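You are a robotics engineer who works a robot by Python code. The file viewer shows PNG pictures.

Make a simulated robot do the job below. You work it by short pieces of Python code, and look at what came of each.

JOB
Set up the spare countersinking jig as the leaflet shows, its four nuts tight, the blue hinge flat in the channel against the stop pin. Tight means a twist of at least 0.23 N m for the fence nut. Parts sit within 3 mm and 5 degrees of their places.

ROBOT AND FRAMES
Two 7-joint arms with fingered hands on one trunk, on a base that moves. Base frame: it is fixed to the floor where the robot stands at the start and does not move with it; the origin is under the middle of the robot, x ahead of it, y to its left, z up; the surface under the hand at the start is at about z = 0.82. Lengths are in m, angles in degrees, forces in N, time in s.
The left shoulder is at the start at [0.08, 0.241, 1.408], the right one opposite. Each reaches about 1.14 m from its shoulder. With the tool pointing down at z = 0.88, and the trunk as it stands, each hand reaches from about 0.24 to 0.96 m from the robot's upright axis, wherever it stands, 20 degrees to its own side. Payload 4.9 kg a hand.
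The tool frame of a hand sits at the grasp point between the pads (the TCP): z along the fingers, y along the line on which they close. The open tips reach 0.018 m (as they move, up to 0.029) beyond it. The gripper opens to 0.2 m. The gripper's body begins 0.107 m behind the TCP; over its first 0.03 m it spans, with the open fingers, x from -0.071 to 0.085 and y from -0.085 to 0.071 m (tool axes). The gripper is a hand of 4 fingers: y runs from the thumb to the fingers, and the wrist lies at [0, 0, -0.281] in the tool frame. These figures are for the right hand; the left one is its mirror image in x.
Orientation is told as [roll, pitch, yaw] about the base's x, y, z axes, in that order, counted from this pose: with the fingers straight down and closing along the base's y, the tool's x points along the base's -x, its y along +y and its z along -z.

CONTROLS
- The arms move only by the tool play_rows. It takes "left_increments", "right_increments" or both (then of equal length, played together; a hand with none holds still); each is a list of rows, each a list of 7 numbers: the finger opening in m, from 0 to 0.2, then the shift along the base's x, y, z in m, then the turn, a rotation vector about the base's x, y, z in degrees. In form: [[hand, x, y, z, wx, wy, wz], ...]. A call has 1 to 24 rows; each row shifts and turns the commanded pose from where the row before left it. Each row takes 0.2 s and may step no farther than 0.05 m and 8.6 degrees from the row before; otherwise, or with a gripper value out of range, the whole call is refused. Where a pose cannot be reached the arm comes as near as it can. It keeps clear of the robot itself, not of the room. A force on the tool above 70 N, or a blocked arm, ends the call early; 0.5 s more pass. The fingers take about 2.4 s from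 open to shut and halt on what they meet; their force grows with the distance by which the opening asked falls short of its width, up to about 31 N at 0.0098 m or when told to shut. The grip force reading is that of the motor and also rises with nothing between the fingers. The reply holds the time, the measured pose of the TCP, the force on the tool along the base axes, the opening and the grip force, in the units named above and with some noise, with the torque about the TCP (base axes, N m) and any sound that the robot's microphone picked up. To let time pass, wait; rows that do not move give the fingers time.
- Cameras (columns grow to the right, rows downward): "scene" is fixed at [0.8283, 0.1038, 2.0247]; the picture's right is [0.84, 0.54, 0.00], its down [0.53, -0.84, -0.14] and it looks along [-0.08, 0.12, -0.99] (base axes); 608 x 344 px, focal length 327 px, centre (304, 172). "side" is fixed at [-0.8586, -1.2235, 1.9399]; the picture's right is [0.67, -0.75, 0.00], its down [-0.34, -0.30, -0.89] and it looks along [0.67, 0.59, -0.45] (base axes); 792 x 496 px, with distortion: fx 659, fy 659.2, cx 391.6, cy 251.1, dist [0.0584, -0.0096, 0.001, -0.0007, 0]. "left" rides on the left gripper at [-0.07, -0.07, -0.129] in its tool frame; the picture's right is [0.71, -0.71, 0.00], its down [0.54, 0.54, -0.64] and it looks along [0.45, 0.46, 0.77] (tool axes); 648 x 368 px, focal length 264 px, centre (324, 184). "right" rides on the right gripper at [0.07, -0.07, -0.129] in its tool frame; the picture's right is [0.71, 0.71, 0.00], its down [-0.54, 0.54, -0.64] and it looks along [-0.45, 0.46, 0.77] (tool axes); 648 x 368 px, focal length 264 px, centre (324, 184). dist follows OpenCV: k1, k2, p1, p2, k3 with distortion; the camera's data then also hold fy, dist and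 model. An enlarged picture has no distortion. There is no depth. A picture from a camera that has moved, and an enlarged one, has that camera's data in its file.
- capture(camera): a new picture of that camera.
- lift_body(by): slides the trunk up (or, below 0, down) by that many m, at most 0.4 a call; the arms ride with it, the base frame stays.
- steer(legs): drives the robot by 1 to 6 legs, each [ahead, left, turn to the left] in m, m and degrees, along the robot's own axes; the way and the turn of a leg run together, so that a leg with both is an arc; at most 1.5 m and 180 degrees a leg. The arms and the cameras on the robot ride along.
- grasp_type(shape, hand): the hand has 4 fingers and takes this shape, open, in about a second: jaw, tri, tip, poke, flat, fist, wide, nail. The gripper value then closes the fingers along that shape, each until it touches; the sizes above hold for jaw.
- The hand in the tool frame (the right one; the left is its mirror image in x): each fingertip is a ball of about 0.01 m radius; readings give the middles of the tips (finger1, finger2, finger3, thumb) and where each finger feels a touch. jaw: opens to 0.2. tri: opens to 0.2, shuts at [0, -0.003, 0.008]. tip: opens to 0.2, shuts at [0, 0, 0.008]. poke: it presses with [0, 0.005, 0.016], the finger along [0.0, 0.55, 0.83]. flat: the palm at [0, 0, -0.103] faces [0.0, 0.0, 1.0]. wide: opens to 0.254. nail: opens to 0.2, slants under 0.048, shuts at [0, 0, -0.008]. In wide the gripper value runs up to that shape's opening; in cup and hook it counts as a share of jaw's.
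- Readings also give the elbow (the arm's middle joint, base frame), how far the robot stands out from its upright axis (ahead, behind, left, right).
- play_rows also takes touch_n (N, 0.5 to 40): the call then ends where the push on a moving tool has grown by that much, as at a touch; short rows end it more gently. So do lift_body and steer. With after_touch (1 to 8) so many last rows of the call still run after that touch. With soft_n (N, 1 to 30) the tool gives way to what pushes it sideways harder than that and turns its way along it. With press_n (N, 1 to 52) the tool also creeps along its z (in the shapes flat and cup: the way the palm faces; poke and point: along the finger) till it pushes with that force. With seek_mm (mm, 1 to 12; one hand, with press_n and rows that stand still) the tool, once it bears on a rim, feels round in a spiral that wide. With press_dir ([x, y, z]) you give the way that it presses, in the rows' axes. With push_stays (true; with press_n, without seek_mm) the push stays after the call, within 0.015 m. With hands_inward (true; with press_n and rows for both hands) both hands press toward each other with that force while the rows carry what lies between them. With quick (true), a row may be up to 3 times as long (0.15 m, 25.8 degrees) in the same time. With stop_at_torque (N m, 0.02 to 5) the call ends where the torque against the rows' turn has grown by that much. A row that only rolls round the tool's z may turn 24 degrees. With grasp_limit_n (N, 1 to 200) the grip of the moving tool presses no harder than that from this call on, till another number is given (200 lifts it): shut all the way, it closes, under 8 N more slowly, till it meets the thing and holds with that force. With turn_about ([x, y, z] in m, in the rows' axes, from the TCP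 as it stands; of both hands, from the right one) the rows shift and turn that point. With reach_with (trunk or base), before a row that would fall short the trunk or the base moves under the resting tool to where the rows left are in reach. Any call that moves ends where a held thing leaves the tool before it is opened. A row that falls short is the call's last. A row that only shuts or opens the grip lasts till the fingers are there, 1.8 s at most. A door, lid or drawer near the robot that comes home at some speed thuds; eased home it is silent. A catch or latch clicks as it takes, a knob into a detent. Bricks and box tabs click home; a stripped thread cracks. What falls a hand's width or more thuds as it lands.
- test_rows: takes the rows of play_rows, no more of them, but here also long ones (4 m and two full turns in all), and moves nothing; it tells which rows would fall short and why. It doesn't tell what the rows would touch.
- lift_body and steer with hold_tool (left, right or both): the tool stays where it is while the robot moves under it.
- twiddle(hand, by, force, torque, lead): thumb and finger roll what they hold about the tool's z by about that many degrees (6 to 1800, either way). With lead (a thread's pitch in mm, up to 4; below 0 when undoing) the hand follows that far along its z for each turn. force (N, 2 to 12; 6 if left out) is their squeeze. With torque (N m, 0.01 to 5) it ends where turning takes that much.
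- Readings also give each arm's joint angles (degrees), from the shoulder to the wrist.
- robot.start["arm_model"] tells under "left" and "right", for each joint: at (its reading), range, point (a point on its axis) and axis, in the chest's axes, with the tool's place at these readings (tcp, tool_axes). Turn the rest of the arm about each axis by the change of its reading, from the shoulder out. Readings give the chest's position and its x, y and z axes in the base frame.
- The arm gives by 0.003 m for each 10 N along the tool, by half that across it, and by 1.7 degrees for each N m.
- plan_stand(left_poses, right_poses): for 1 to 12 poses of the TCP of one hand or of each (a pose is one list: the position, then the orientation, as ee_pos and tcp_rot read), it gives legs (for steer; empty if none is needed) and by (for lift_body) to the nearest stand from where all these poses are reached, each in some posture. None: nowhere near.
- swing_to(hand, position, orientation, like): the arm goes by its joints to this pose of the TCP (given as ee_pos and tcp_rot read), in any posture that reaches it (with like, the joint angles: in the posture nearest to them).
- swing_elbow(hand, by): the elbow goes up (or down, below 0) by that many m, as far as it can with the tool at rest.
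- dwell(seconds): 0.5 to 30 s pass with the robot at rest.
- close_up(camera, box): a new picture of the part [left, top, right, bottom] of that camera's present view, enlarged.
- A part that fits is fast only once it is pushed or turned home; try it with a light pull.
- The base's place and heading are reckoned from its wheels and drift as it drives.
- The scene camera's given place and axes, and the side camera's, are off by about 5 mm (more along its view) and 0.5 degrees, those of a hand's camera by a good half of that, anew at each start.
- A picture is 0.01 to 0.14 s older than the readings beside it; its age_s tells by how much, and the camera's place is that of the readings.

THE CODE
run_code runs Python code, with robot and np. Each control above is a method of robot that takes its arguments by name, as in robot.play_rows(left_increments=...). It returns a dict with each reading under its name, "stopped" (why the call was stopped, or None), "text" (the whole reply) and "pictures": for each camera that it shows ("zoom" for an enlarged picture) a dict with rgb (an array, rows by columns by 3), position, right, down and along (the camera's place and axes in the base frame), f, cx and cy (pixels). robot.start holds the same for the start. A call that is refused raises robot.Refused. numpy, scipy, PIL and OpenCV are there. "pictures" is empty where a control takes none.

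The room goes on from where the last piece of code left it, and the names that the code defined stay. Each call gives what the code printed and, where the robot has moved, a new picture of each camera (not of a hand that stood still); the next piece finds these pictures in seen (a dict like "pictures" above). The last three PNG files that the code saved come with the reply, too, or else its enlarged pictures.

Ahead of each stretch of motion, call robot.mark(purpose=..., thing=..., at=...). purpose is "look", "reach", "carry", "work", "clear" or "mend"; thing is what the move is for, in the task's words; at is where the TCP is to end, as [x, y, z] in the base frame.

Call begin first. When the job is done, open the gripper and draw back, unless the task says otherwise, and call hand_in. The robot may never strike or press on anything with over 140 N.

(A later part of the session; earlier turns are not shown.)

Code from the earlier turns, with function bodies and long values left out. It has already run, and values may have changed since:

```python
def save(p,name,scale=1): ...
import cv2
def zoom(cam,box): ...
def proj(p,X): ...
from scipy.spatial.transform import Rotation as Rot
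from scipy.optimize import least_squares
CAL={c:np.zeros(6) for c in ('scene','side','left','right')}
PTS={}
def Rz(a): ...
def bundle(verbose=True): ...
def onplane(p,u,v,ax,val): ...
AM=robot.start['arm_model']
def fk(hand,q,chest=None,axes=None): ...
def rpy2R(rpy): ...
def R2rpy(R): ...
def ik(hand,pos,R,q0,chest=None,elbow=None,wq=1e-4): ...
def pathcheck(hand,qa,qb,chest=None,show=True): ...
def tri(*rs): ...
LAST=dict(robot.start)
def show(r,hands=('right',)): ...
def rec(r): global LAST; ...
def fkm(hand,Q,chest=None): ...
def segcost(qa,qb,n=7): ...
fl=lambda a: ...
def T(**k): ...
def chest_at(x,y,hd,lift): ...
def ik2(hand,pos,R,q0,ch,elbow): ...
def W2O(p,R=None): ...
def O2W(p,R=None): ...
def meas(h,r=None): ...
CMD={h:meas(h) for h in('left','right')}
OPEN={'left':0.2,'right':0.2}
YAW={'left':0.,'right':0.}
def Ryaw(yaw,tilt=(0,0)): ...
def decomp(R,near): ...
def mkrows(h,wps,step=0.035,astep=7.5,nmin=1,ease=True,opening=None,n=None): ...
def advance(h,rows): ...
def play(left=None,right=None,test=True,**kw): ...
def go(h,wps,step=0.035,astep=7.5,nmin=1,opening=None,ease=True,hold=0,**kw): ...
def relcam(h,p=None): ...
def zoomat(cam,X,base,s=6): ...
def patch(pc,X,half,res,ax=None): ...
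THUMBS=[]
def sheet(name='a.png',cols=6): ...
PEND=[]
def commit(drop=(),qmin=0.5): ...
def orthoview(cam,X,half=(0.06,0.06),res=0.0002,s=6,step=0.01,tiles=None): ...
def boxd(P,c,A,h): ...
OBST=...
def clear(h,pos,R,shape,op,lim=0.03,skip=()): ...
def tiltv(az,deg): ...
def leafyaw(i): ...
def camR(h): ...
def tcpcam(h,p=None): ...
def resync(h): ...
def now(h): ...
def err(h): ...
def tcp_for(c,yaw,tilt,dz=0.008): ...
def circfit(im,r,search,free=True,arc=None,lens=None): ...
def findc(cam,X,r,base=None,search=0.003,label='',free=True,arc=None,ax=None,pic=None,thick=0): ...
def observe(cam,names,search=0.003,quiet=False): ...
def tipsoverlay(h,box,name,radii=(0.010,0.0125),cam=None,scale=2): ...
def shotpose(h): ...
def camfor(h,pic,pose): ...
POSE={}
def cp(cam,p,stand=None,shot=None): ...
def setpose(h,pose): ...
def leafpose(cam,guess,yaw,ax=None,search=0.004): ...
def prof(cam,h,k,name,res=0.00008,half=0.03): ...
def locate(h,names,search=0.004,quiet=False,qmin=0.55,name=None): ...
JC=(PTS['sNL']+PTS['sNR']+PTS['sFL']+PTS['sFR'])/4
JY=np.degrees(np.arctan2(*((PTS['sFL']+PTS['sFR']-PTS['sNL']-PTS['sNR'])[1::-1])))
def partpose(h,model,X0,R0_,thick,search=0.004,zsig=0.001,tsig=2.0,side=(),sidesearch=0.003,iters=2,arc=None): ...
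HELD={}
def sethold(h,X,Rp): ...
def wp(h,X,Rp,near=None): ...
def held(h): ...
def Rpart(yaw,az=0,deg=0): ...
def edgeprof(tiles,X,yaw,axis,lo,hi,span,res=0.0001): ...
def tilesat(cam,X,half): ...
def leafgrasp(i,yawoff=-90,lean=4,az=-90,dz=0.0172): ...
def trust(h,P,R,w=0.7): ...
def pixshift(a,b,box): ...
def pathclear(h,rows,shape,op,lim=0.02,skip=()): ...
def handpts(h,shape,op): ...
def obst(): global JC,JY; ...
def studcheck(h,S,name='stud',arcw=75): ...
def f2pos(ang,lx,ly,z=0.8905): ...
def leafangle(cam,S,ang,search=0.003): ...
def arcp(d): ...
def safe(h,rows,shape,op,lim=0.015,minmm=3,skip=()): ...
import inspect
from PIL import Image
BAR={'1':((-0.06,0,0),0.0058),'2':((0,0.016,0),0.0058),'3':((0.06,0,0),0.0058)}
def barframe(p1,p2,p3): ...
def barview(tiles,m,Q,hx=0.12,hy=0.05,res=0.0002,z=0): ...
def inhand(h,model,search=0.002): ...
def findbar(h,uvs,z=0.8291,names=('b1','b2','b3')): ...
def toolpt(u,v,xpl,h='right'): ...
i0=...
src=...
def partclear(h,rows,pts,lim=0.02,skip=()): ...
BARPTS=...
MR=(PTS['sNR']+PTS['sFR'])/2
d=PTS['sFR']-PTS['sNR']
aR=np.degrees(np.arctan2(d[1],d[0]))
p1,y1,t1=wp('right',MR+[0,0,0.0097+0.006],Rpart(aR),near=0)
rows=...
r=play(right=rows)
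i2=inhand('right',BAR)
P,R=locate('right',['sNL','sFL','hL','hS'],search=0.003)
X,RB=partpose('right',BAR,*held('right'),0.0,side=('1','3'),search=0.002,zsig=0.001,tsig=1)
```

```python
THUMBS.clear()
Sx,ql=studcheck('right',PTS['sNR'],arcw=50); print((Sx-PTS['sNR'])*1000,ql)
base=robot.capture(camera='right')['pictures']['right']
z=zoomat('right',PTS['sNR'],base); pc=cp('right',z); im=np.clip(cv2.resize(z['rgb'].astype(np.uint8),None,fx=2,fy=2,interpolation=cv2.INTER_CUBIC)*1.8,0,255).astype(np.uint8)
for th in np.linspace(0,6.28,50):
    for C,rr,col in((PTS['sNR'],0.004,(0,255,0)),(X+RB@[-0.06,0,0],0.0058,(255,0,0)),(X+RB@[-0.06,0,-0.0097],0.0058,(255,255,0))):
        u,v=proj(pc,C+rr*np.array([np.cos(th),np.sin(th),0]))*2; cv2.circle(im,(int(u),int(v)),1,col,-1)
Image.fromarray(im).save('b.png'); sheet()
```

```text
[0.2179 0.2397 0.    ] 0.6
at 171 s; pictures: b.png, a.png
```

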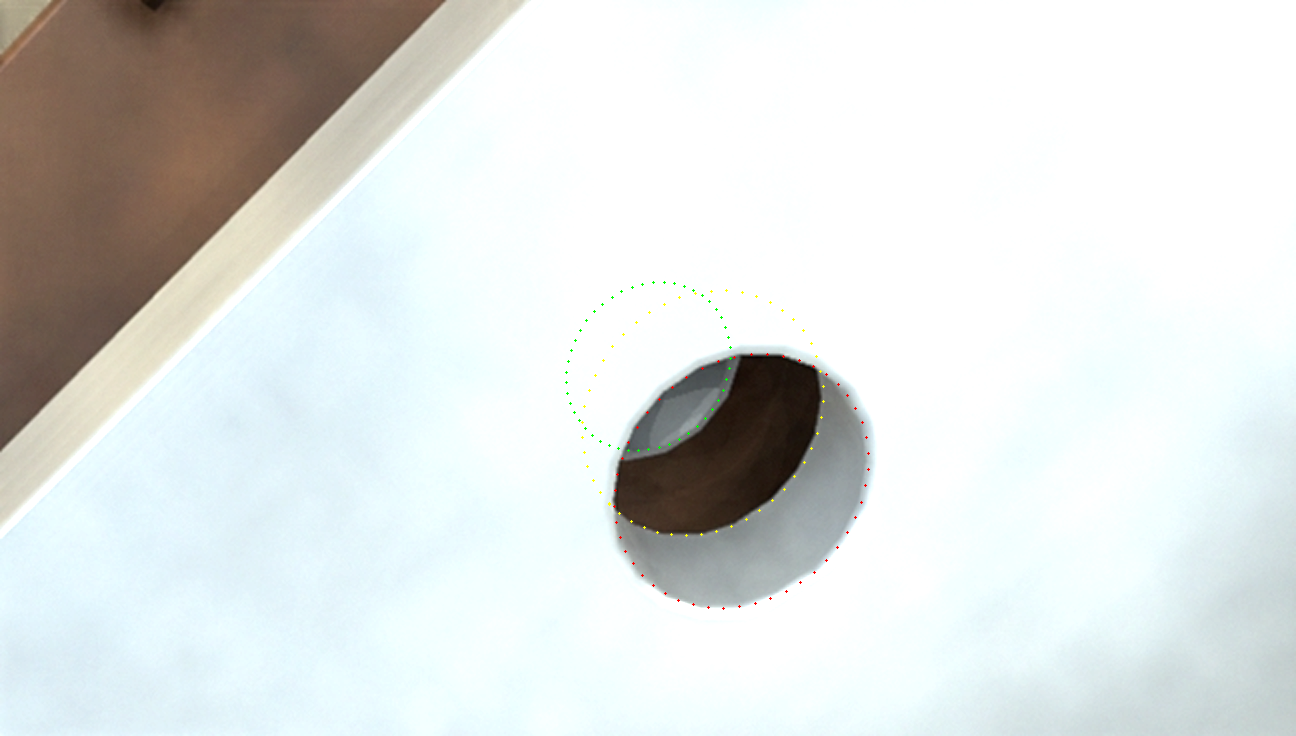

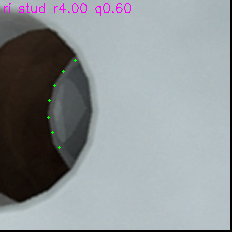

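```python
CMD['right']=W2O(P,R); sethold('right',X,RB)
rowsA=mkrows('right',[wp('right',MR+[0,0,0.0122],Rpart(aR))],nmin=2,ease=False)
pe,ye,te=wp('right',np.r_[MR[:2],0.8745],Rpart(aR))
rows=rowsA+[[0.025,0,0,-0.0015,0,0,0]]*2+[[0.025,0,0,-0.003,0,0,0]]*8
r=play(right=rows,touch_n=5); show(r)
POSE.pop('right',None); print(now('right')[0],held('right')[0] if 'right' in POSE else '')
```

```text
t 174.1 stopped: None
  right pos [0.685, 0.1621, 0.8957] rot [-0.3, 0.4, -1.9] F [-0.3, 0.0, -6.4] T [0.06, 0.01, -0.02] open 0.0403 grip 23.8
   q [-24.1, 61.0, -100.1, 82.4, 62.0, -77.6, -9.7] elbow [0.5667, -0.2232, 1.2887] chest [0.2488, 0.0514, 1.5101]
   tips [[0.1163, -0.0003, 0.0063], [0.0, 0.0272, 0.0077], [-0.1164, 0.0, 0.0055], [0.0, -0.0273, 0.0075]]
   > right_touch: [-, [-0.0004, 0.0265, 0.0191], -, [-0.0011, -0.0298, 0.0179]]
   > right joints allow a turn about the tool's z of: [210.0, -170.0]
[0.6816 0.1633 0.8973]
at 174 s; pictures: scene, right, side
```

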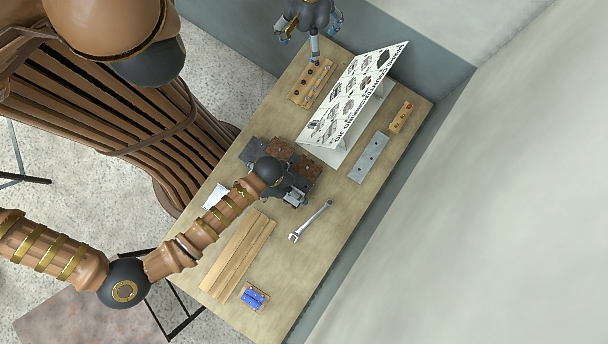

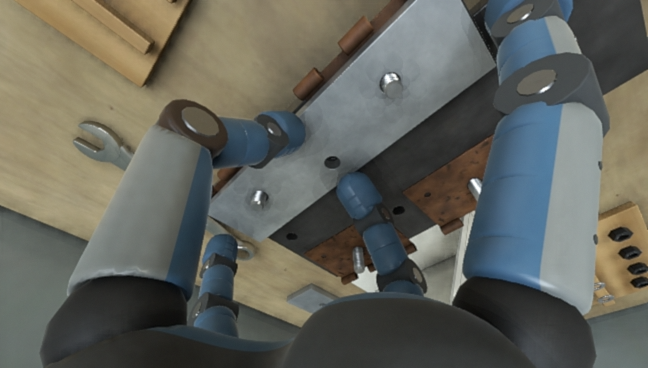

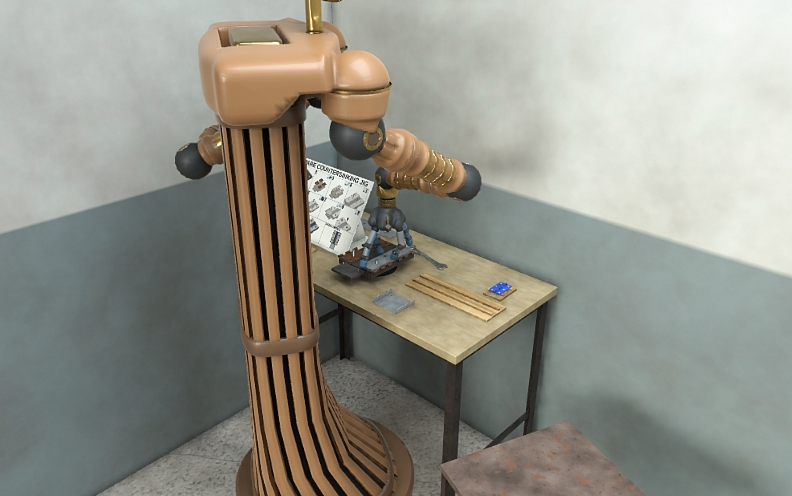

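```python
THUMBS.clear()
P,R=locate('right',['sNR','sFR','sFL','hL','hS'],search=0.003); PEND.clear()
X,RB=partpose('right',{'2':BAR['2']},*held('right'),0.0,side=('2',),search=0.002,zsig=0.0005,tsig=0.5); print((X+RB@[0,0.016,0]-PTS['hR'])*1000)
base=robot.capture(camera='right')['pictures']['right']
for n,k in(('sNR','1'),('sFR','3')):
    f=findc('right',np.r_[PTS[n][:2],0.877],0.0058,base,0.0012,k,free=False,arc='near'); print(n,(f['X']-PTS[n])[:2]*1000,f['q'])
sheet()
```

```text
locate [('sNR', 0.85), ('sFR', 0.86), ('sFL', 0.81)] P [0.6806 0.1642 0.8967] -cmd [0.02 0.67 2.55] shot [-0.94  0.55  0.14] sd [0.2  0.19 0.26] res [-0.3 -0.2  0.2  0.1  0.3  0.1]
part [0.6802 0.1571 0.878 ] rpy [-0.05 -0.08 -1.41] sd [3.17 0.27 0.41] [ 0.49  0.5  11.32] res [-0.1 -0.  -0.2 -0.2]
[ 0.1232  0.7271 12.7079]
sNR [-0.023   0.3463] 0.631578947368421
sFR [0.834 1.326] 0.6842105263157895
at 174 s; pictures: a.png
```

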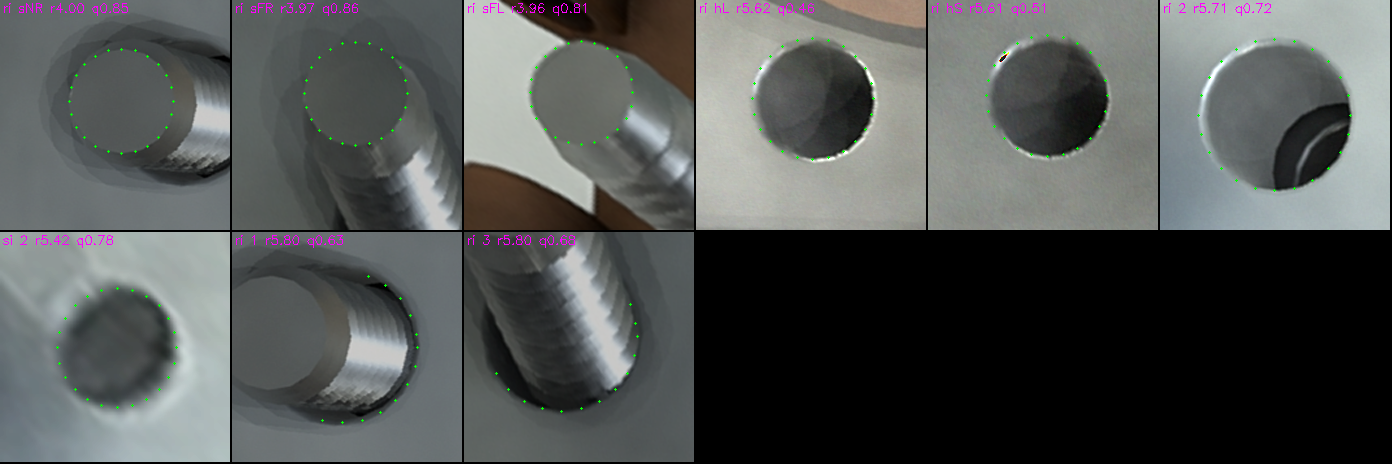

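```python
r=play(right=[[0.025,0,-0.0006,-0.0005,0,0,0],[0.025,0,0,-0.0015,0,0,0],[0.025,0,0,0,0,0,0]]); show(r)
robot.mark(purpose='clear',thing='fence bar',at=fl(CMD['right'][0]+[0,0,0.04]))
r=play(right=[[0.05,0,0,0,0,0,0],[0.062,0,0,0,0,0,0]]); show(r)
THUMBS.clear(); P,R=locate('right',['sNR','sFR','sFL'],search=0.003); PEND.clear()
f=findc('right',PTS['hR']+[0,0,0.0123],0.0058,None,0.002,'2'); print((f['X']-PTS['hR'])*1000); sheet()
```

```text
t 174.8 stopped: None
  right pos [0.6849, 0.1618, 0.8955] rot [0.1, 0.2, -2.0] F [1.0, 0.7, -1.2] T [0.17, -0.01, -0.01] open 0.0403 grip 24.2
   q [-23.8, 60.9, -100.2, 82.5, 61.9, -77.4, -9.7] elbow [0.5661, -0.2244, 1.2857] chest [0.2484, 0.0514, 1.5101]
   tips [[0.1163, -0.0003, 0.0063], [0.0, 0.0272, 0.0077], [-0.1164, 0.0, 0.0055], [0.0, -0.0273, 0.0075]]
   > right_touch: [-, [0.0, 0.0259, 0.019], -, [-0.0007, -0.0305, 0.0175]]
   > right joints allow a turn about the tool's z of: [210.0, -170.0]
t 177.2 stopped: None
  right pos [0.6838, 0.1616, 0.8957] rot [0.0, 0.3, -2.0] F [-0.4, 0.1, -0.1] T [0.03, 0.0, -0.01] open 0.0631 grip 0.0
   q [-23.8, 60.9, -100.1, 82.5, 61.9, -77.4, -9.8] elbow [0.5648, -0.2255, 1.2848] chest [0.2482, 0.0503, 1.5099]
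   tips [[0.1456, 0.0, -0.0119], [-0.0006, 0.0414, 0.0084], [-0.1437, 0.0002, -0.011], [0.0001, -0.0408, 0.0076]]
   > left_mean force: [-0.08, 0.09, -0.09]
   > right_mean force: [-0.46, 0.19, -1.37]
   > right joints allow a turn about the tool's z of: [210.0, -170.0]
locate [('sNR', 0.88), ('sFR', 0.75), ('sFL', 0.81)] P [0.6803 0.1638 0.8959] -cmd [-0.26  0.84  3.82] shot [0.28 0.25 0.64] sd [0.2  0.19 0.26] res [-0.4 -0.1  0.  -0.1  0.3  0.3]
[-0.1311  0.1527 12.3   ]
at 177 s; pictures: scene, right, side, a.png
```

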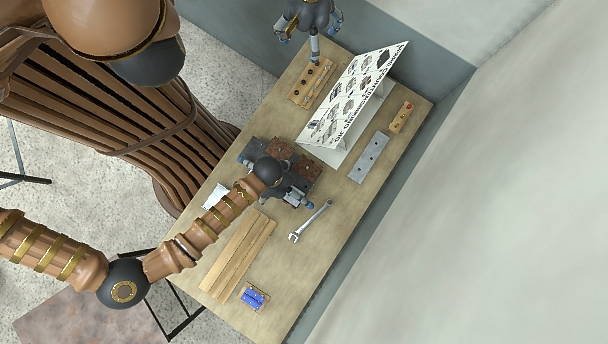

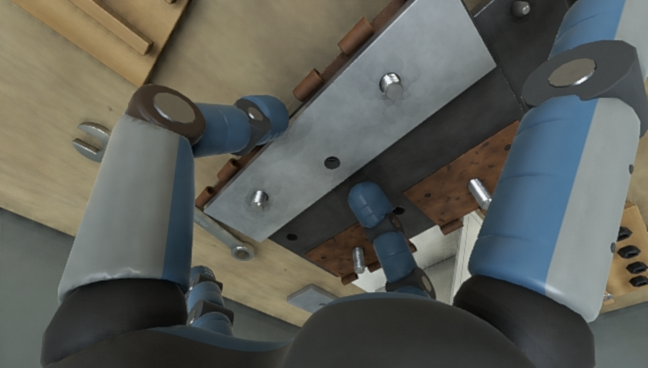

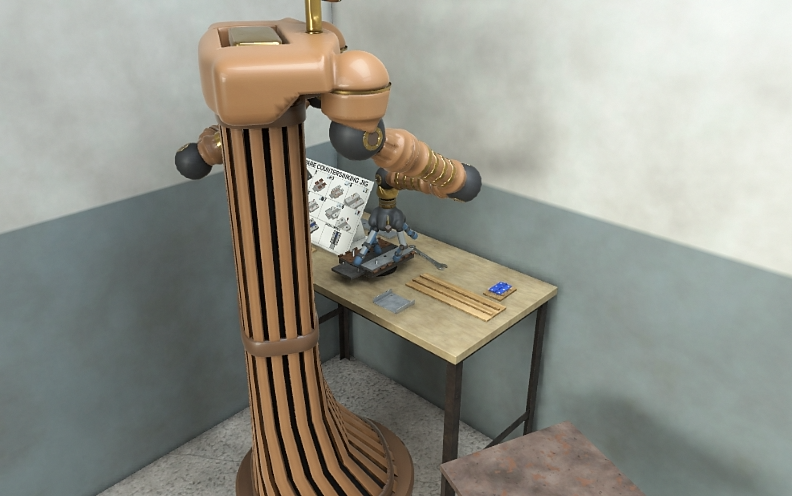

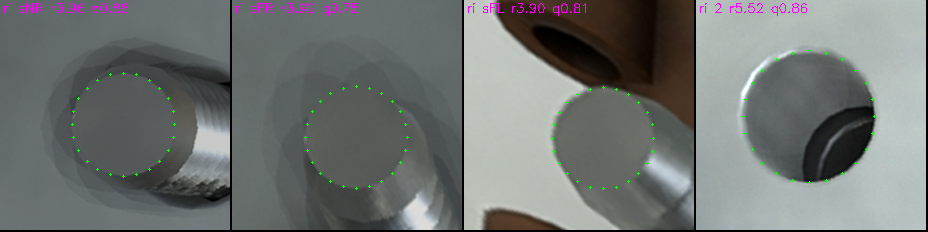

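```python
CMD['right']=W2O(P,R); THUMBS.clear()
for nm,pip,dip in(('tip .046',(197,117),(265,121)),('held .040',(197,119),(273,130)),('tip .063',(174,108),(254,113))):
    print(nm,(toolpt(*pip,0.011)*1000).round(1),(toolpt(*dip,0.011)*1000).round(1))
Image.fromarray(orthoview('scene',np.array([0.86,0.48,0.8291]),half=(0.17,0.30),res=0.0005,s=6,step=0.02)).save('a.png')
save(zoom('scene',[370,90,440,140]),'b.png',1.8)
save(zoom('side',[330,185,430,250]),'c.png',1.5)
print(OBST['lbase'],OBST['farwall'],OBST['leftwall'])
```

```text
tip .046 [ 11.  -72.  -45.7] [ 11.  -49.5 -16.9]
held .040 [ 11.  -71.6 -46.6] [ 11.  -44.4 -18.9]
tip .063 [ 11.  -78.6 -49. ] [ 11.  -55.5 -17.5]
(array([0.745, 0.54 , 0.822]), array([[ 0.9997,  0.026 ,  0.    ],
       [-0.026 ,  0.9997,  0.    ],
       [ 0.    ,  0.    ,  1.    ]]), array([0.097, 0.21 , 0.002])) (array([1.528, 0.69 , 1.   ]), array([[ 0.9996,  0.028 ,  0.    ],
       [-0.028 ,  0.9996,  0.    ],
       [ 0.    ,  0.    ,  1.    ]]), array([0.5, 3. , 2. ])) (array([0.72 , 1.283, 1.   ]), array([[ 0.9994,  0.035 ,  0.    ],
       [-0.035 ,  0.9994,  0.    ],
       [ 0.    ,  0.    ,  1.    ]]), array([3. , 0.5, 2. ]))
at 177 s; pictures: a.png, b.png, c.png
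```

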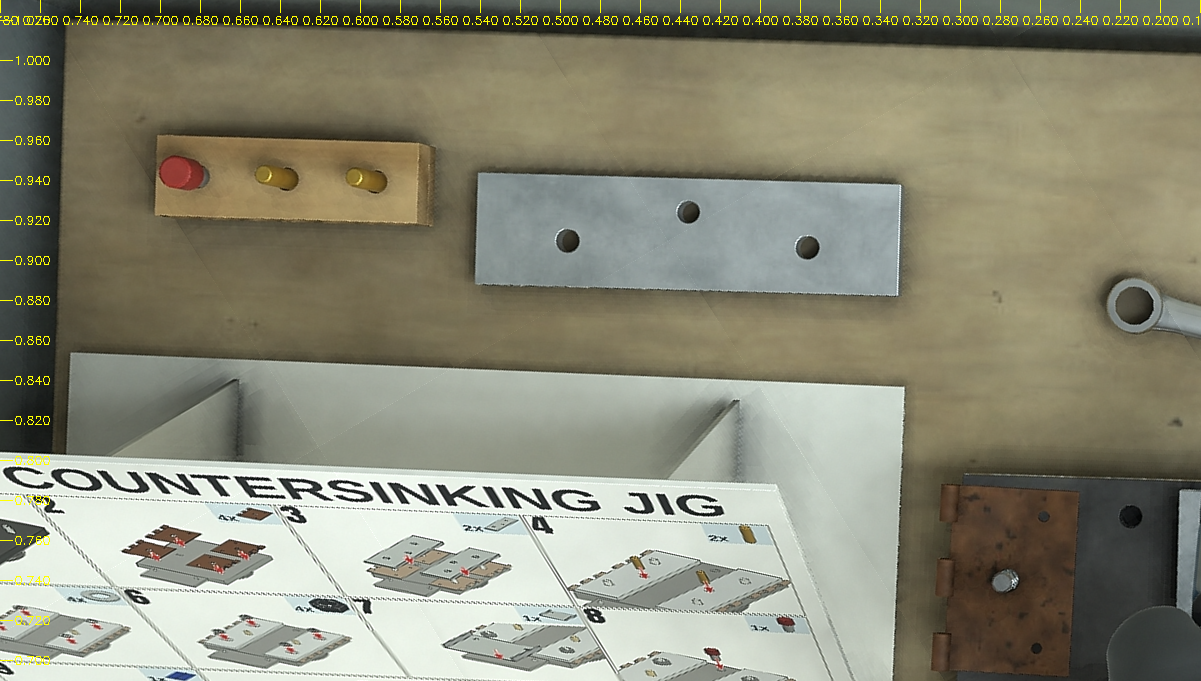

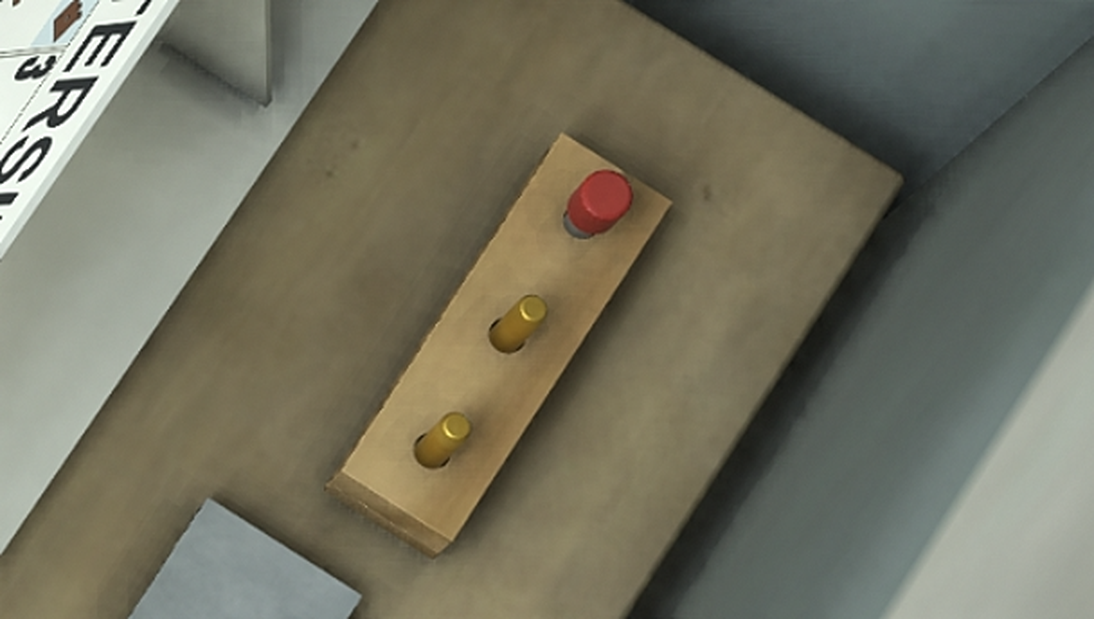

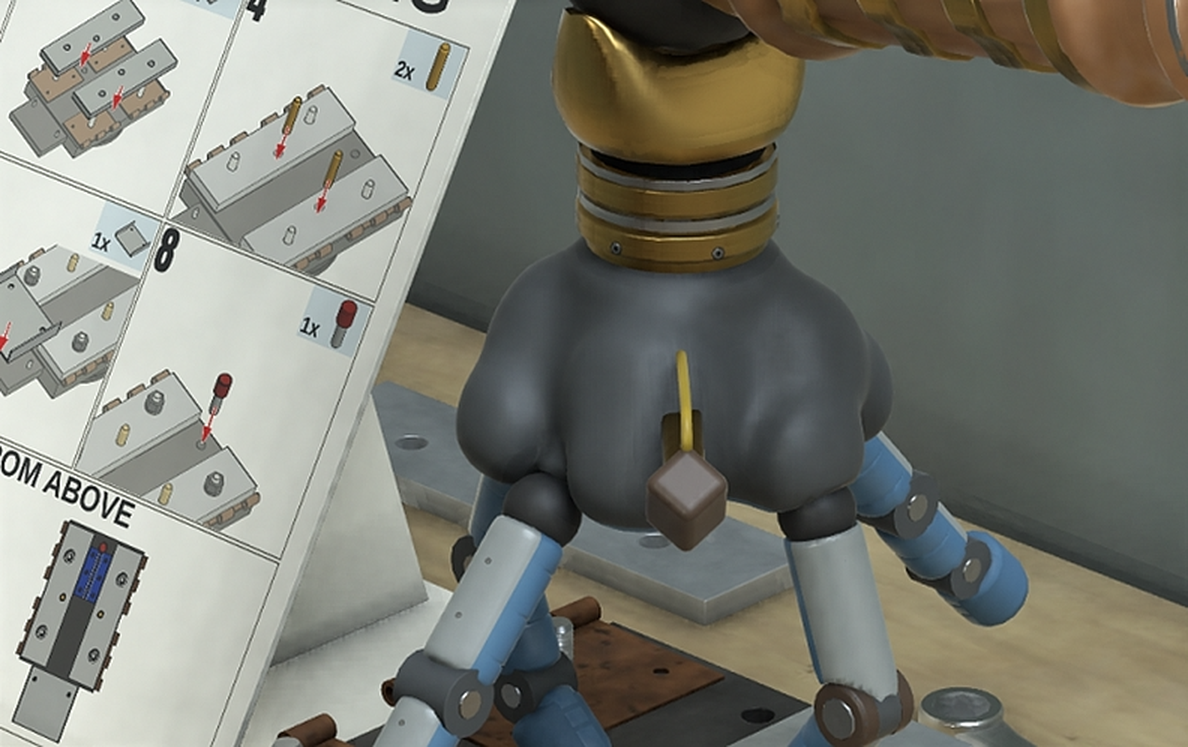

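```python
def armclear(pts,names=('leaflet','leftwall','farwall')):
    el,wr=pts[3],pts[5]; sh=pts[1]; out={}
    seg=np.array([el+(wr-el)*t for t in np.linspace(0,1,40)]); rad=np.interp(np.linspace(0,1,40),[0,0.1,0.3,0.8,1],[0.065,0.06,0.055,0.045,0.045])
    for n in names: out[n]=round(float((boxd(O2W(seg.T).T if False else seg,*OBST[n])-rad).min())*1000)
    return out
def family(h,pos,R,lift,q0,q1s):
    ch=chest_at(0.2445,0.0457,-33.7,lift); lo,hi=np.array(AM[h]['range']).T; out=[]; q=np.array(q0,float)
    for q1 in q1s:
        def f(x):
            p,Rt,_=fk(h,np.r_[q1,x],*ch); return np.concatenate([(p-pos)*100,Rot.from_matrix(Rt@R.T).as_rotvec()*30])
        s=least_squares(f,np.clip(q[1:],lo[1:]+.1,hi[1:]-.1),bounds=(lo[1:],hi[1:]),max_nfev=60)
        if s.cost<1e-3:
            q=np.r_[q1,s.x]; pts=fk(h,q,*ch)[2]; out.append((q,pts))
    return out
qL=LAST['left_joint angles']; print(qL,fk('left',qL,*chest_at(0.2445,0.0457,-33.7,0.10))[2].round(3))
for nm,pos,yaw in(('farbar',(0.913,0.436,0.846),-91.6),('place',(0.683,0.265,0.895),-181.7)):
    for lift in(0.1,0.2,0.3):
        print(nm,lift)
        for q,pts in family('left',np.array(pos),Ryaw(yaw),lift,qL,np.arange(-30,101,15)):
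            print('   ',q.round(0),'elbow',pts[3].round(2),armclear(pts))
```

```text
[-5.2, -60.6, 88.4, 136.4, 67.8, -109.6, 35.7] [[0.445 0.202 1.618]
 [0.445 0.202 1.508]
 [0.354 0.276 1.442]
 [0.168 0.479 1.287]
 [0.291 0.535 1.317]
 [0.553 0.573 1.412]
 [0.553 0.573 1.342]]
farbar 0.1
    [  0.  29.  85.  94. -29. -96. -55.] elbow [0.65 0.11 1.12] {'leaflet': -2, 'leftwall': 295, 'farwall': 63}
    [  15.   14.   55.   94.  -12. -102.  -39.] elbow [0.58 0.19 1.08] {'leaflet': -25, 'leftwall': 295, 'farwall': 63}
    [  30.   11.   35.   94.   -6. -103.  -34.] elbow [0.56 0.22 1.08] {'leaflet': -26, 'leftwall': 295, 'farwall': 63}
    [  45.    9.   18.   94.   -3. -103.  -31.] elbow [0.55 0.24 1.07] {'leaflet': -25, 'leftwall': 295, 'farwall': 63}
    [  60.    9.    0.   94.   -0. -103.  -28.] elbow [0.55 0.25 1.07] {'leaflet': -25, 'leftwall': 295, 'farwall': 63}
    [  75.    9.  -17.   94.    3. -103.  -26.] elbow [0.54 0.27 1.07] {'leaflet': -24, 'leftwall': 295, 'farwall': 63}
    [  90.   11.  -35.   94.    6. -103.  -22.] elbow [0.53 0.29 1.08] {'leaflet': -23, 'leftwall': 295, 'farwall': 63}
farbar 0.2
    [ 15.  14.  57.  80. -12. -88. -39.] elbow [0.58 0.19 1.18] {'leaflet': 12, 'leftwall': 295, 'farwall': 63}
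    [ 30.  11.  37.  80.  -6. -89. -34.] elbow [0.56 0.22 1.17] {'leaflet': 9, 'leftwall': 295, 'farwall': 63}
    [ 45.   9.  18.  80.  -3. -89. -31.] elbow [0.55 0.24 1.17] {'leaflet': 8, 'leftwall': 295, 'farwall': 63}
    [ 60.   9.   0.  80.  -0. -89. -28.] elbow [0.54 0.25 1.17] {'leaflet': 8, 'leftwall': 295, 'farwall': 63}
    [ 75.   9. -18.  80.   3. -89. -26.] elbow [0.54 0.27 1.17] {'leaflet': 8, 'leftwall': 295, 'farwall': 63}
    [ 90.  11. -36.  80.   6. -89. -22.] elbow [0.53 0.28 1.17] {'leaflet': 8, 'leftwall': 295, 'farwall': 63}
farbar 0.3
    [ 15.  24.  75.  61. -25. -70. -48.] elbow [0.64 0.18 1.3 ] {'leaflet': 54, 'leftwall': 295, 'farwall': 63}
    [ 30.  16.  43.  61. -11. -73. -37.] elbow [0.6  0.22 1.29] {'leaflet': 44, 'leftwall': 295, 'farwall': 63}
    [ 45.  13.  21.  61.  -5. -74. -32.] elbow [0.58 0.24 1.28] {'leaflet': 41, 'leftwall': 295, 'farwall': 63}
    [ 60.  13.   0.  61.  -0. -74. -28.] elbow [0.57 0.26 1.28] {'leaflet': 40, 'leftwall': 295, 'farwall': 63}
    [ 75.  13. -20.  61.   5. -74. -24.] elbow [0.56 0.28 1.28] {'leaflet': 39, 'leftwall': 295, 'farwall': 63}
    [ 90.  15. -43.  61.  11. -73. -20.] elbow [0.55 0.31 1.29] {'leaflet': 39, 'leftwall': 295, 'farwall': 63}
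place 0.1
    [-30. -47.  41. 134.  29. -94. -56.] elbow [0.33 0.49 1.18] {'leaflet': 109, 'leftwall': 242, 'farwall': 288}
    [ -15.  -39.   37.  134.   22. -100.  -69.] elbow [0.3  0.41 1.14] {'leaflet': 109, 'leftwall': 323, 'farwall': 288}
    [   0.  -33.   30.  134.   16. -104.  -80.] elbow [0.28 0.34 1.11] {'leaflet': 109, 'leftwall': 395, 'farwall': 288}
    [  15.  -29.   22.  134.   11. -106.  -89.] elbow [0.28 0.28 1.1 ] {'leaflet': 109, 'leftwall': 457, 'farwall': 288}
    [  30.  -27.   12.  134.    6. -107.  -97.] elbow [0.28 0.22 1.09] {'leaflet': 109, 'leftwall': 474, 'farwall': 288}
    [  45.  -26.    2.  134.    1. -108. -105.] elbow [0.29 0.17 1.09] {'leaflet': 109, 'leftwall': 474, 'farwall': 288}
    [  60.  -26.   -8.  134.   -4. -108. -112.] elbow [0.3  0.13 1.09] {'leaflet': 109, 'leftwall': 474, 'farwall': 288}
    [  75.  -28.  -17.  134.   -8. -107. -120.] elbow [0.32 0.08 1.09] {'leaflet': 109, 'leftwall': 474, 'farwall': 288}
    [  90.  -31.  -26.  134.  -14. -105. -129.] elbow [0.35 0.03 1.11] {'leaflet': 109, 'leftwall': 474, 'farwall': 288}
place 0.2
    [-30. -45.  35. 121.  24. -82. -58.] elbow [0.34 0.47 1.27] {'leaflet': 109, 'leftwall': 256, 'farwall': 288}
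    [-15. -38.  32. 121.  19. -87. -70.] elbow [0.3  0.4  1.24] {'leaflet': 109, 'leftwall': 328, 'farwall': 288}
    [  0. -33.  26. 121.  14. -90. -80.] elbow [0.28 0.34 1.21] {'leaflet': 109, 'leftwall': 396, 'farwall': 288}
    [ 15. -30.  19. 121.   9. -92. -89.] elbow [0.27 0.28 1.2 ] {'leaflet': 109, 'leftwall': 457, 'farwall': 288}
    [ 30. -28.  11. 121.   5. -93. -97.] elbow [0.27 0.22 1.19] {'leaflet': 109, 'leftwall': 474, 'farwall': 288}
    [  45.  -27.    2.  121.    1.  -94. -105.] elbow [0.28 0.17 1.19] {'leaflet': 109, 'leftwall': 474, 'farwall': 288}
    [  60.  -28.   -7.  121.   -3.  -93. -112.] elbow [0.29 0.12 1.19] {'leaflet': 109, 'leftwall': 474, 'farwall': 288}
    [  75.  -29.  -15.  121.   -7.  -93. -120.] elbow [0.32 0.07 1.2 ] {'leaflet': 109, 'leftwall': 474, 'farwall': 288}
    [  90.  -32.  -23.  121.  -12.  -91. -128.] elbow [0.35 0.02 1.21] {'leaflet': 109, 'leftwall': 474, 'farwall': 288}
place 0.3
    [-30. -40.  32. 106.  21. -72. -61.] elbow [0.35 0.45 1.34] {'leaflet': 109, 'leftwall': 285, 'farwall': 288}
    [-15. -35.  29. 106.  17. -75. -72.] elbow [0.31 0.38 1.32] {'leaflet': 109, 'leftwall': 348, 'farwall': 288}
    [  0. -30.  24. 106.  12. -78. -82.] elbow [0.29 0.32 1.3 ] {'leaflet': 109, 'leftwall': 408, 'farwall': 288}
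    [ 15. -28.  18. 106.   8. -79. -90.] elbow [0.29 0.27 1.29] {'leaflet': 109, 'leftwall': 463, 'farwall': 288}
    [ 30. -26.  10. 106.   4. -80. -98.] elbow [0.29 0.22 1.29] {'leaflet': 109, 'leftwall': 474, 'farwall': 288}
    [  45.  -25.    2.  106.    1.  -80. -105.] elbow [0.29 0.17 1.29] {'leaflet': 109, 'leftwall': 474, 'farwall': 288}
    [  60.  -26.   -6.  106.   -3.  -80. -112.] elbow [0.31 0.13 1.29] {'leaflet': 109, 'leftwall': 474, 'farwall': 288}
    [  75.  -27.  -14.  106.   -6.  -80. -119.] elbow [0.33 0.09 1.29] {'leaflet': 109, 'leftwall': 474, 'farwall': 288}
    [  90.  -29.  -21.  106.  -10.  -78. -127.] elbow [0.36 0.04 1.3 ] {'leaflet': 109, 'leftwall': 474, 'farwall': 288}
at 177 s; pictures: none, as the robot has not moved
```

```python
src=inspect.getsource(handpts).replace("[(0.055,-0.1),(0.035+0.72*rt,-0.047),(0.018+0.95*rt,-0.010),(rt,0.008)]","[(0.055,-0.1),(min(0.0555+0.56*rt,0.075+0.22*rt),-0.047),(0.0235+0.77*rt,-0.017),(rt,0.008)] if not(shape=='nail' and op<0.052) else [(0.055,-0.1),(0.066+0.55*rt,-0.051),(rt+0.026,-0.021),(rt,-0.008)]")
exec(compile(src,'hp2','exec'))
OBST['block']=(np.array([0.9395,0.633,0.8285]),Rz(np.radians(-1.6)),np.array([0.0205,0.0655,0.0092]))
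OBST['d1']=(np.array([0.940,0.5895,0.85]),np.eye(3),np.array([0.005,0.005,0.012]))
OBST['gus1']=(np.array([0.765,0.412,0.86]),np.eye(3),np.array([0.045,0.002,0.04]))
OBST['barR']=(np.r_[(MR+Rz(np.radians(JY))@[0,0.005,0])[:2],0.8727],Rz(np.radians(JY)),np.array([0.1056,0.0279,0.005]))
ML=(PTS['sNL']+PTS['sFL'])/2; d=PTS['sFL']-PTS['sNL']; aL=np.degrees(np.arctan2(d[1],d[0]))-180; print(ML,aL)
cL=ML+Rz(np.radians(aL))@[0,0.005,0]
for z in(0.922,0.91,0.8957):
    for op in(0.036,0.05,0.06):
        print(z,op,[c for c in clear('left',np.r_[cL[:2],z],Ryaw(aL),'held',op,0.02) if c[0] in('leaflet','barR')])
mf,bf,_,_=barframe('f3','f2','f1'); cf=mf+Rz(np.radians(bf))@[0,0.005,0]
for sh in('tip','held'): print(sh,clear('left',cf+[0,0,0.017],Ryaw(bf),sh,0.046,0.03))
print(OBST['leaflet'])
```

```text
[0.6837 0.2725 0.8902] -181.73109299236899
0.922 0.036 [('leaflet', 'finger', 13.4), ('leaflet', 'tip', 14.8)]
0.922 0.05 [('leaflet', 'finger', 10.8), ('leaflet', 'tip', 11.3)]
0.922 0.06 [('leaflet', 'tip', 8.7), ('leaflet', 'finger', 8.7)]
0.91 0.036 [('leaflet', 'finger', 8.1), ('leaflet', 'tip', 11.0)]
0.91 0.05 [('leaflet', 'finger', 5.6), ('leaflet', 'tip', 6.8)]
0.91 0.06 [('leaflet', 'finger', 3.7), ('leaflet', 'tip', 4.2)]
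0.8957 0.036 [('leaflet', 'finger', 2.0), ('leaflet', 'tip', 7.8), ('leaflet', 'palm', 17.1)]
0.8957 0.05 [('leaflet', 'finger', -0.5), ('leaflet', 'tip', 2.8), ('leaflet', 'palm', 17.1)]
0.8957 0.06 [('leaflet', 'finger', -2.4), ('leaflet', 'tip', -0.6), ('leaflet', 'palm', 17.1)]
tip [('d1', 'idle', 5.0), ('table', 'tip', 6.1), ('block', 'idle', 8.4), ('farwall', 'finger', 20.6), ('gus1', 'finger', 24.9), ('table', 'idle', 26.6), ('lbase', 'tip', 29.4)]
held [('block', 'idle', 0.6), ('table', 'tip', 6.1), ('table', 'idle', 8.1), ('farwall', 'finger', 20.6), ('d1', 'idle', 21.8), ('gus1', 'finger', 24.9), ('lbase', 'tip', 29.4)]
(array([0.7258, 0.5408, 0.9555]), array([[ 0.494 ,  0.0262, -0.869 ],
       [-0.0129,  0.9997,  0.0228],
       [ 0.8693,  0.    ,  0.4942]]), array([0.1486, 0.21  , 0.003 ]))
at 177 s; pictures: none, as the robot has not moved
```

```python
robot.mark(purpose='clear',thing='fence bar',at=fl(CMD['right'][0]+[0,0,0.19]))
r=rec(robot.lift_body(by=0.19)); show(r,('right','left'))
robot.mark(purpose='reach',thing='fence bar',at=fl(W2O(cf+[0,0,0.017])))
r=rec(robot.grasp_type(shape='tip',hand='left')); OPEN['left']=r['left_opening']
for h in('left','right'): resync(h)
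print(r['chest position'],CMD['left'][0],CMD['right'][0],YAW)
tlf=tiltv(bf,1.5)
gf=tcp_for(cf,bf,tlf,0.0171)
rowsL=mkrows('left',[((0.78,0.48,1.25),-75,(0,0),0.10),((0.905,0.438,1.11),bf,tlf,0.06),(gf+[0,0,0.12],bf,tlf,0.046),(gf+[0,0,0.06],bf,tlf,0.046)],step=0.042,ease='soft')
rowsR=mkrows('right',[((0.54,-0.12,1.11),22,(0,0),0.11)],step=0.03,ease='soft')
print(len(rowsL),len(rowsR)); safe('left',rowsL,'tip',None,0.03)
print(robot.test_rows(left_increments=rowsL[:24])['text'])
```

```text
t 180.1 stopped: None
  right pos [0.6839, 0.1623, 1.0861] rot [-0.1, 0.3, -1.9] F [-0.1, -0.2, -1.3] T [-0.01, -0.01, 0.03] open 0.0631 grip 0.1
   q [-23.8, 60.9, -100.1, 82.5, 62.0, -77.4, -9.8] elbow [0.5658, -0.2241, 1.4732] chest [0.2492, 0.0509, 1.6982]
   tips [[0.1456, 0.0, -0.0119], [-0.0006, 0.0414, 0.0084], [-0.1437, 0.0002, -0.011], [0.0001, -0.0408, 0.0076]]
  left pos [0.5572, 0.5758, 1.3209] rot [-0.1, -0.1, -46.2] F [-0.9, -0.1, -0.3] T [0.01, 0.03, -0.01] open 0.1199 grip 0.2
   q [-5.1, -60.7, 88.4, 136.4, 67.8, -109.5, 35.7] elbow [0.169, 0.4811, 1.479] chest [0.2492, 0.0509, 1.6982]
   tips [[-0.0692, 0.0, 0.0077], [0.0003, 0.0697, 0.0078], [0.0695, -0.0007, 0.0079], [0.0005, -0.07, 0.0076]]
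[0.2493, 0.0509, 1.6982] [0.5583 0.5753 1.3206] [0.6843 0.1609 1.0862] {'left': np.float64(-45.667626262423525), 'right': np.float64(-1.4444148559526033)}
19 12
clearance {('farwall', 'finger'): (20.6, 15), ('leaflet', 'finger'): (24.0, 13), ('leaflet', 'camera'): (22.9, 15)}
every row is in reach
left fingertips at the last pose, as now bent (base frame): [[0.913, 0.291, 0.912], [1.027, 0.429, 0.899], [0.923, 0.572, 0.919], [0.809, 0.437, 0.898]]
at 181 s; pictures: scene, right, left, side
```

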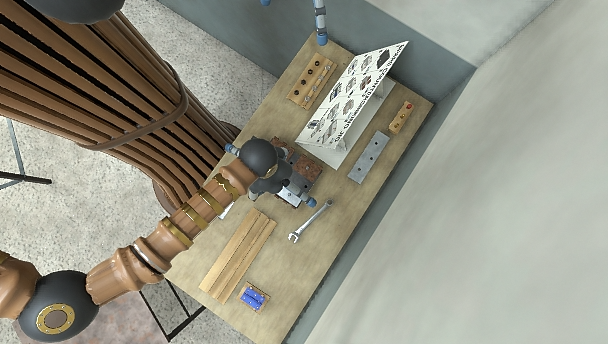

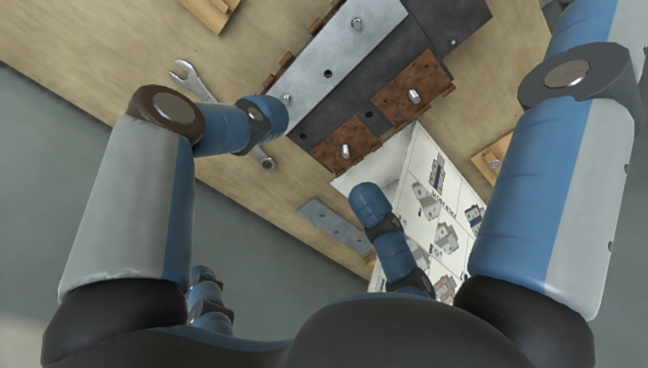

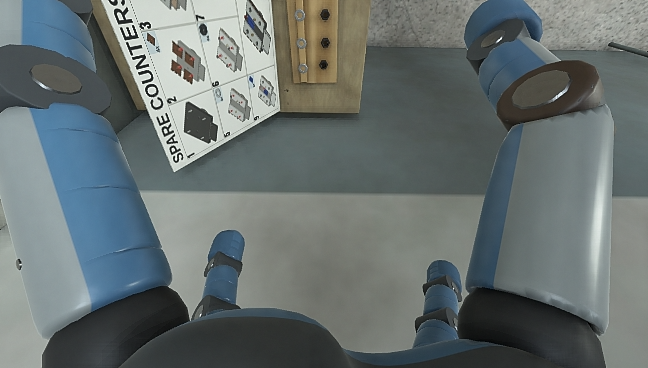

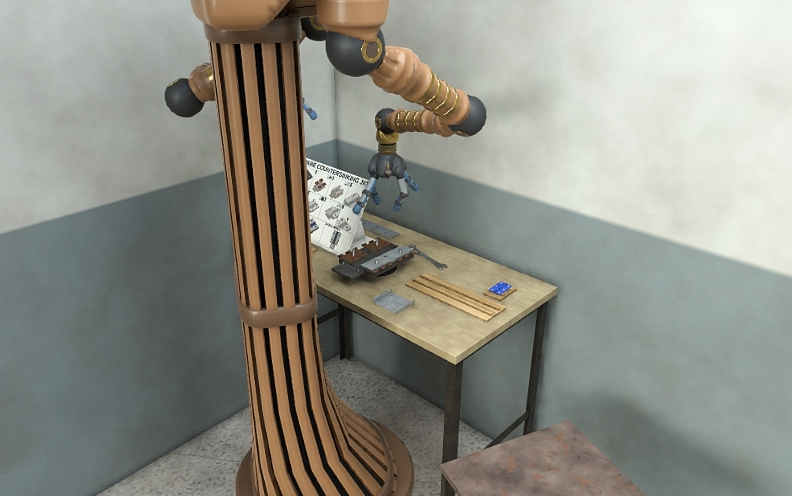

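```python
r=play(left=rowsL,right=rowsR); show(r,('left','right'))
print(armclear(fk('left',r['left_joint angles'],r['chest position'],r['chest axes'])[2]))
```

```text
t 185.2 stopped: None
  left pos [0.9177, 0.4334, 0.906] rot [-0.1, 1.2, -92.2] F [0.1, 0.4, 0.2] T [0.02, -0.02, -0.02] open 0.0462 grip 0.2
   q [-67.3, -42.7, 74.2, 76.3, 42.8, -69.4, 11.6] elbow [0.5399, 0.4826, 1.3641] chest [0.2508, 0.0488, 1.6992]
   tips [[-0.1433, -0.0005, -0.01], [-0.0001, 0.0325, 0.0083], [0.1449, 0.0007, -0.0116], [-0.0003, -0.0327, 0.0082]]
  right pos [0.5379, -0.1197, 1.11] rot [0.5, -0.2, 21.4] F [-0.9, 0.3, 0.2] T [-0.03, 0.03, 0.02] open 0.1097 grip 0.0
   q [17.8, 72.0, -126.6, 124.1, 52.9, -72.2, -27.1] elbow [0.4583, -0.5032, 1.5398] chest [0.2508, 0.0488, 1.6992]
   tips [[0.1456, 0.0, -0.0119], [0.0, 0.0644, 0.0081], [-0.1437, 0.0002, -0.011], [0.0002, -0.0649, 0.0085]]
   > left joints allow a turn about the tool's z of: [200.0, -190.0]
   > right joints allow a turn about the tool's z of: [260.0, -170.0]
{'leaflet': 99, 'leftwall': 237, 'farwall': 61}
at 185 s; pictures: scene, right, left, side
```

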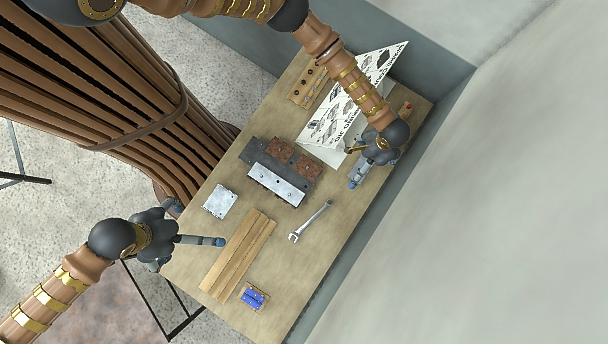

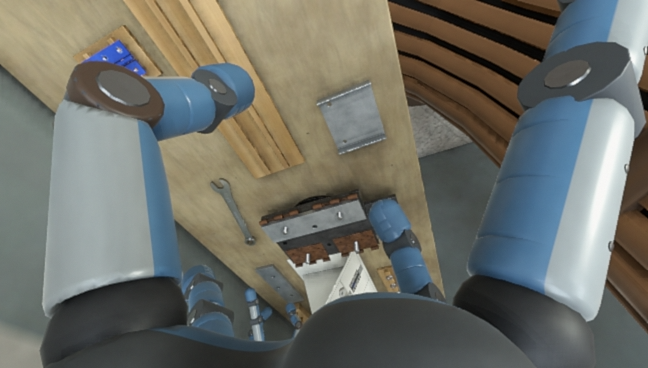

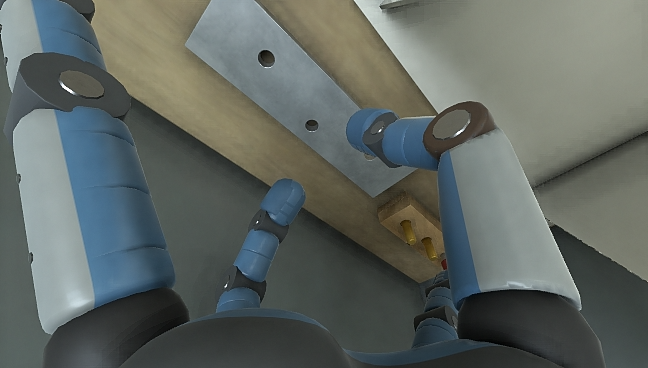

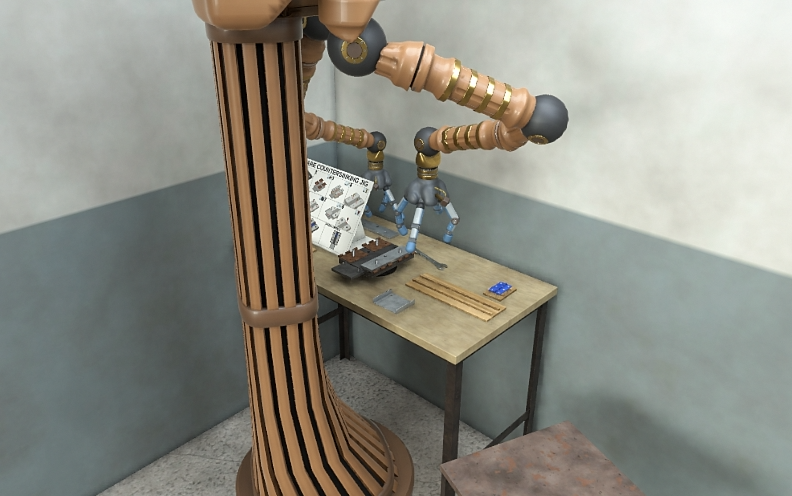

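```python
THUMBS.clear(); PEND.clear()
print(CAL)
P,R=locate('left',['f1','f2'],search=0.006); sheet('a.png')
tipsoverlay('left',[230,90,430,230],'b.png',radii=(0.010,))
save(zoom('left',[360,180,468,280]),'c.png',1.5)
```

```text
{'scene': array([ 0.0009, -0.0016, -0.0096,  0.0048,  0.0036,  0.0049]), 'side': array([ 0.0005, -0.0009, -0.0037,  0.0012,  0.0015, -0.0027]), 'left': array([ 0.0012, -0.0013,  0.0012,  0.0019, -0.0003, -0.0001]), 'right': array([ 0.0009,  0.0002, -0.0003,  0.0013, -0.0022,  0.0008])}
locate [('f1', 0.85), ('f2', 0.61)] P [0.9121 0.4358 0.9063] -cmd [-0.88 -0.05  0.13] shot [ 0.14 -1.39  0.66] sd [0.3  0.26 0.56] res [-0.2 -0.4  0.1  0.4]
at 185 s; pictures: a.png, b.png, c.png
```

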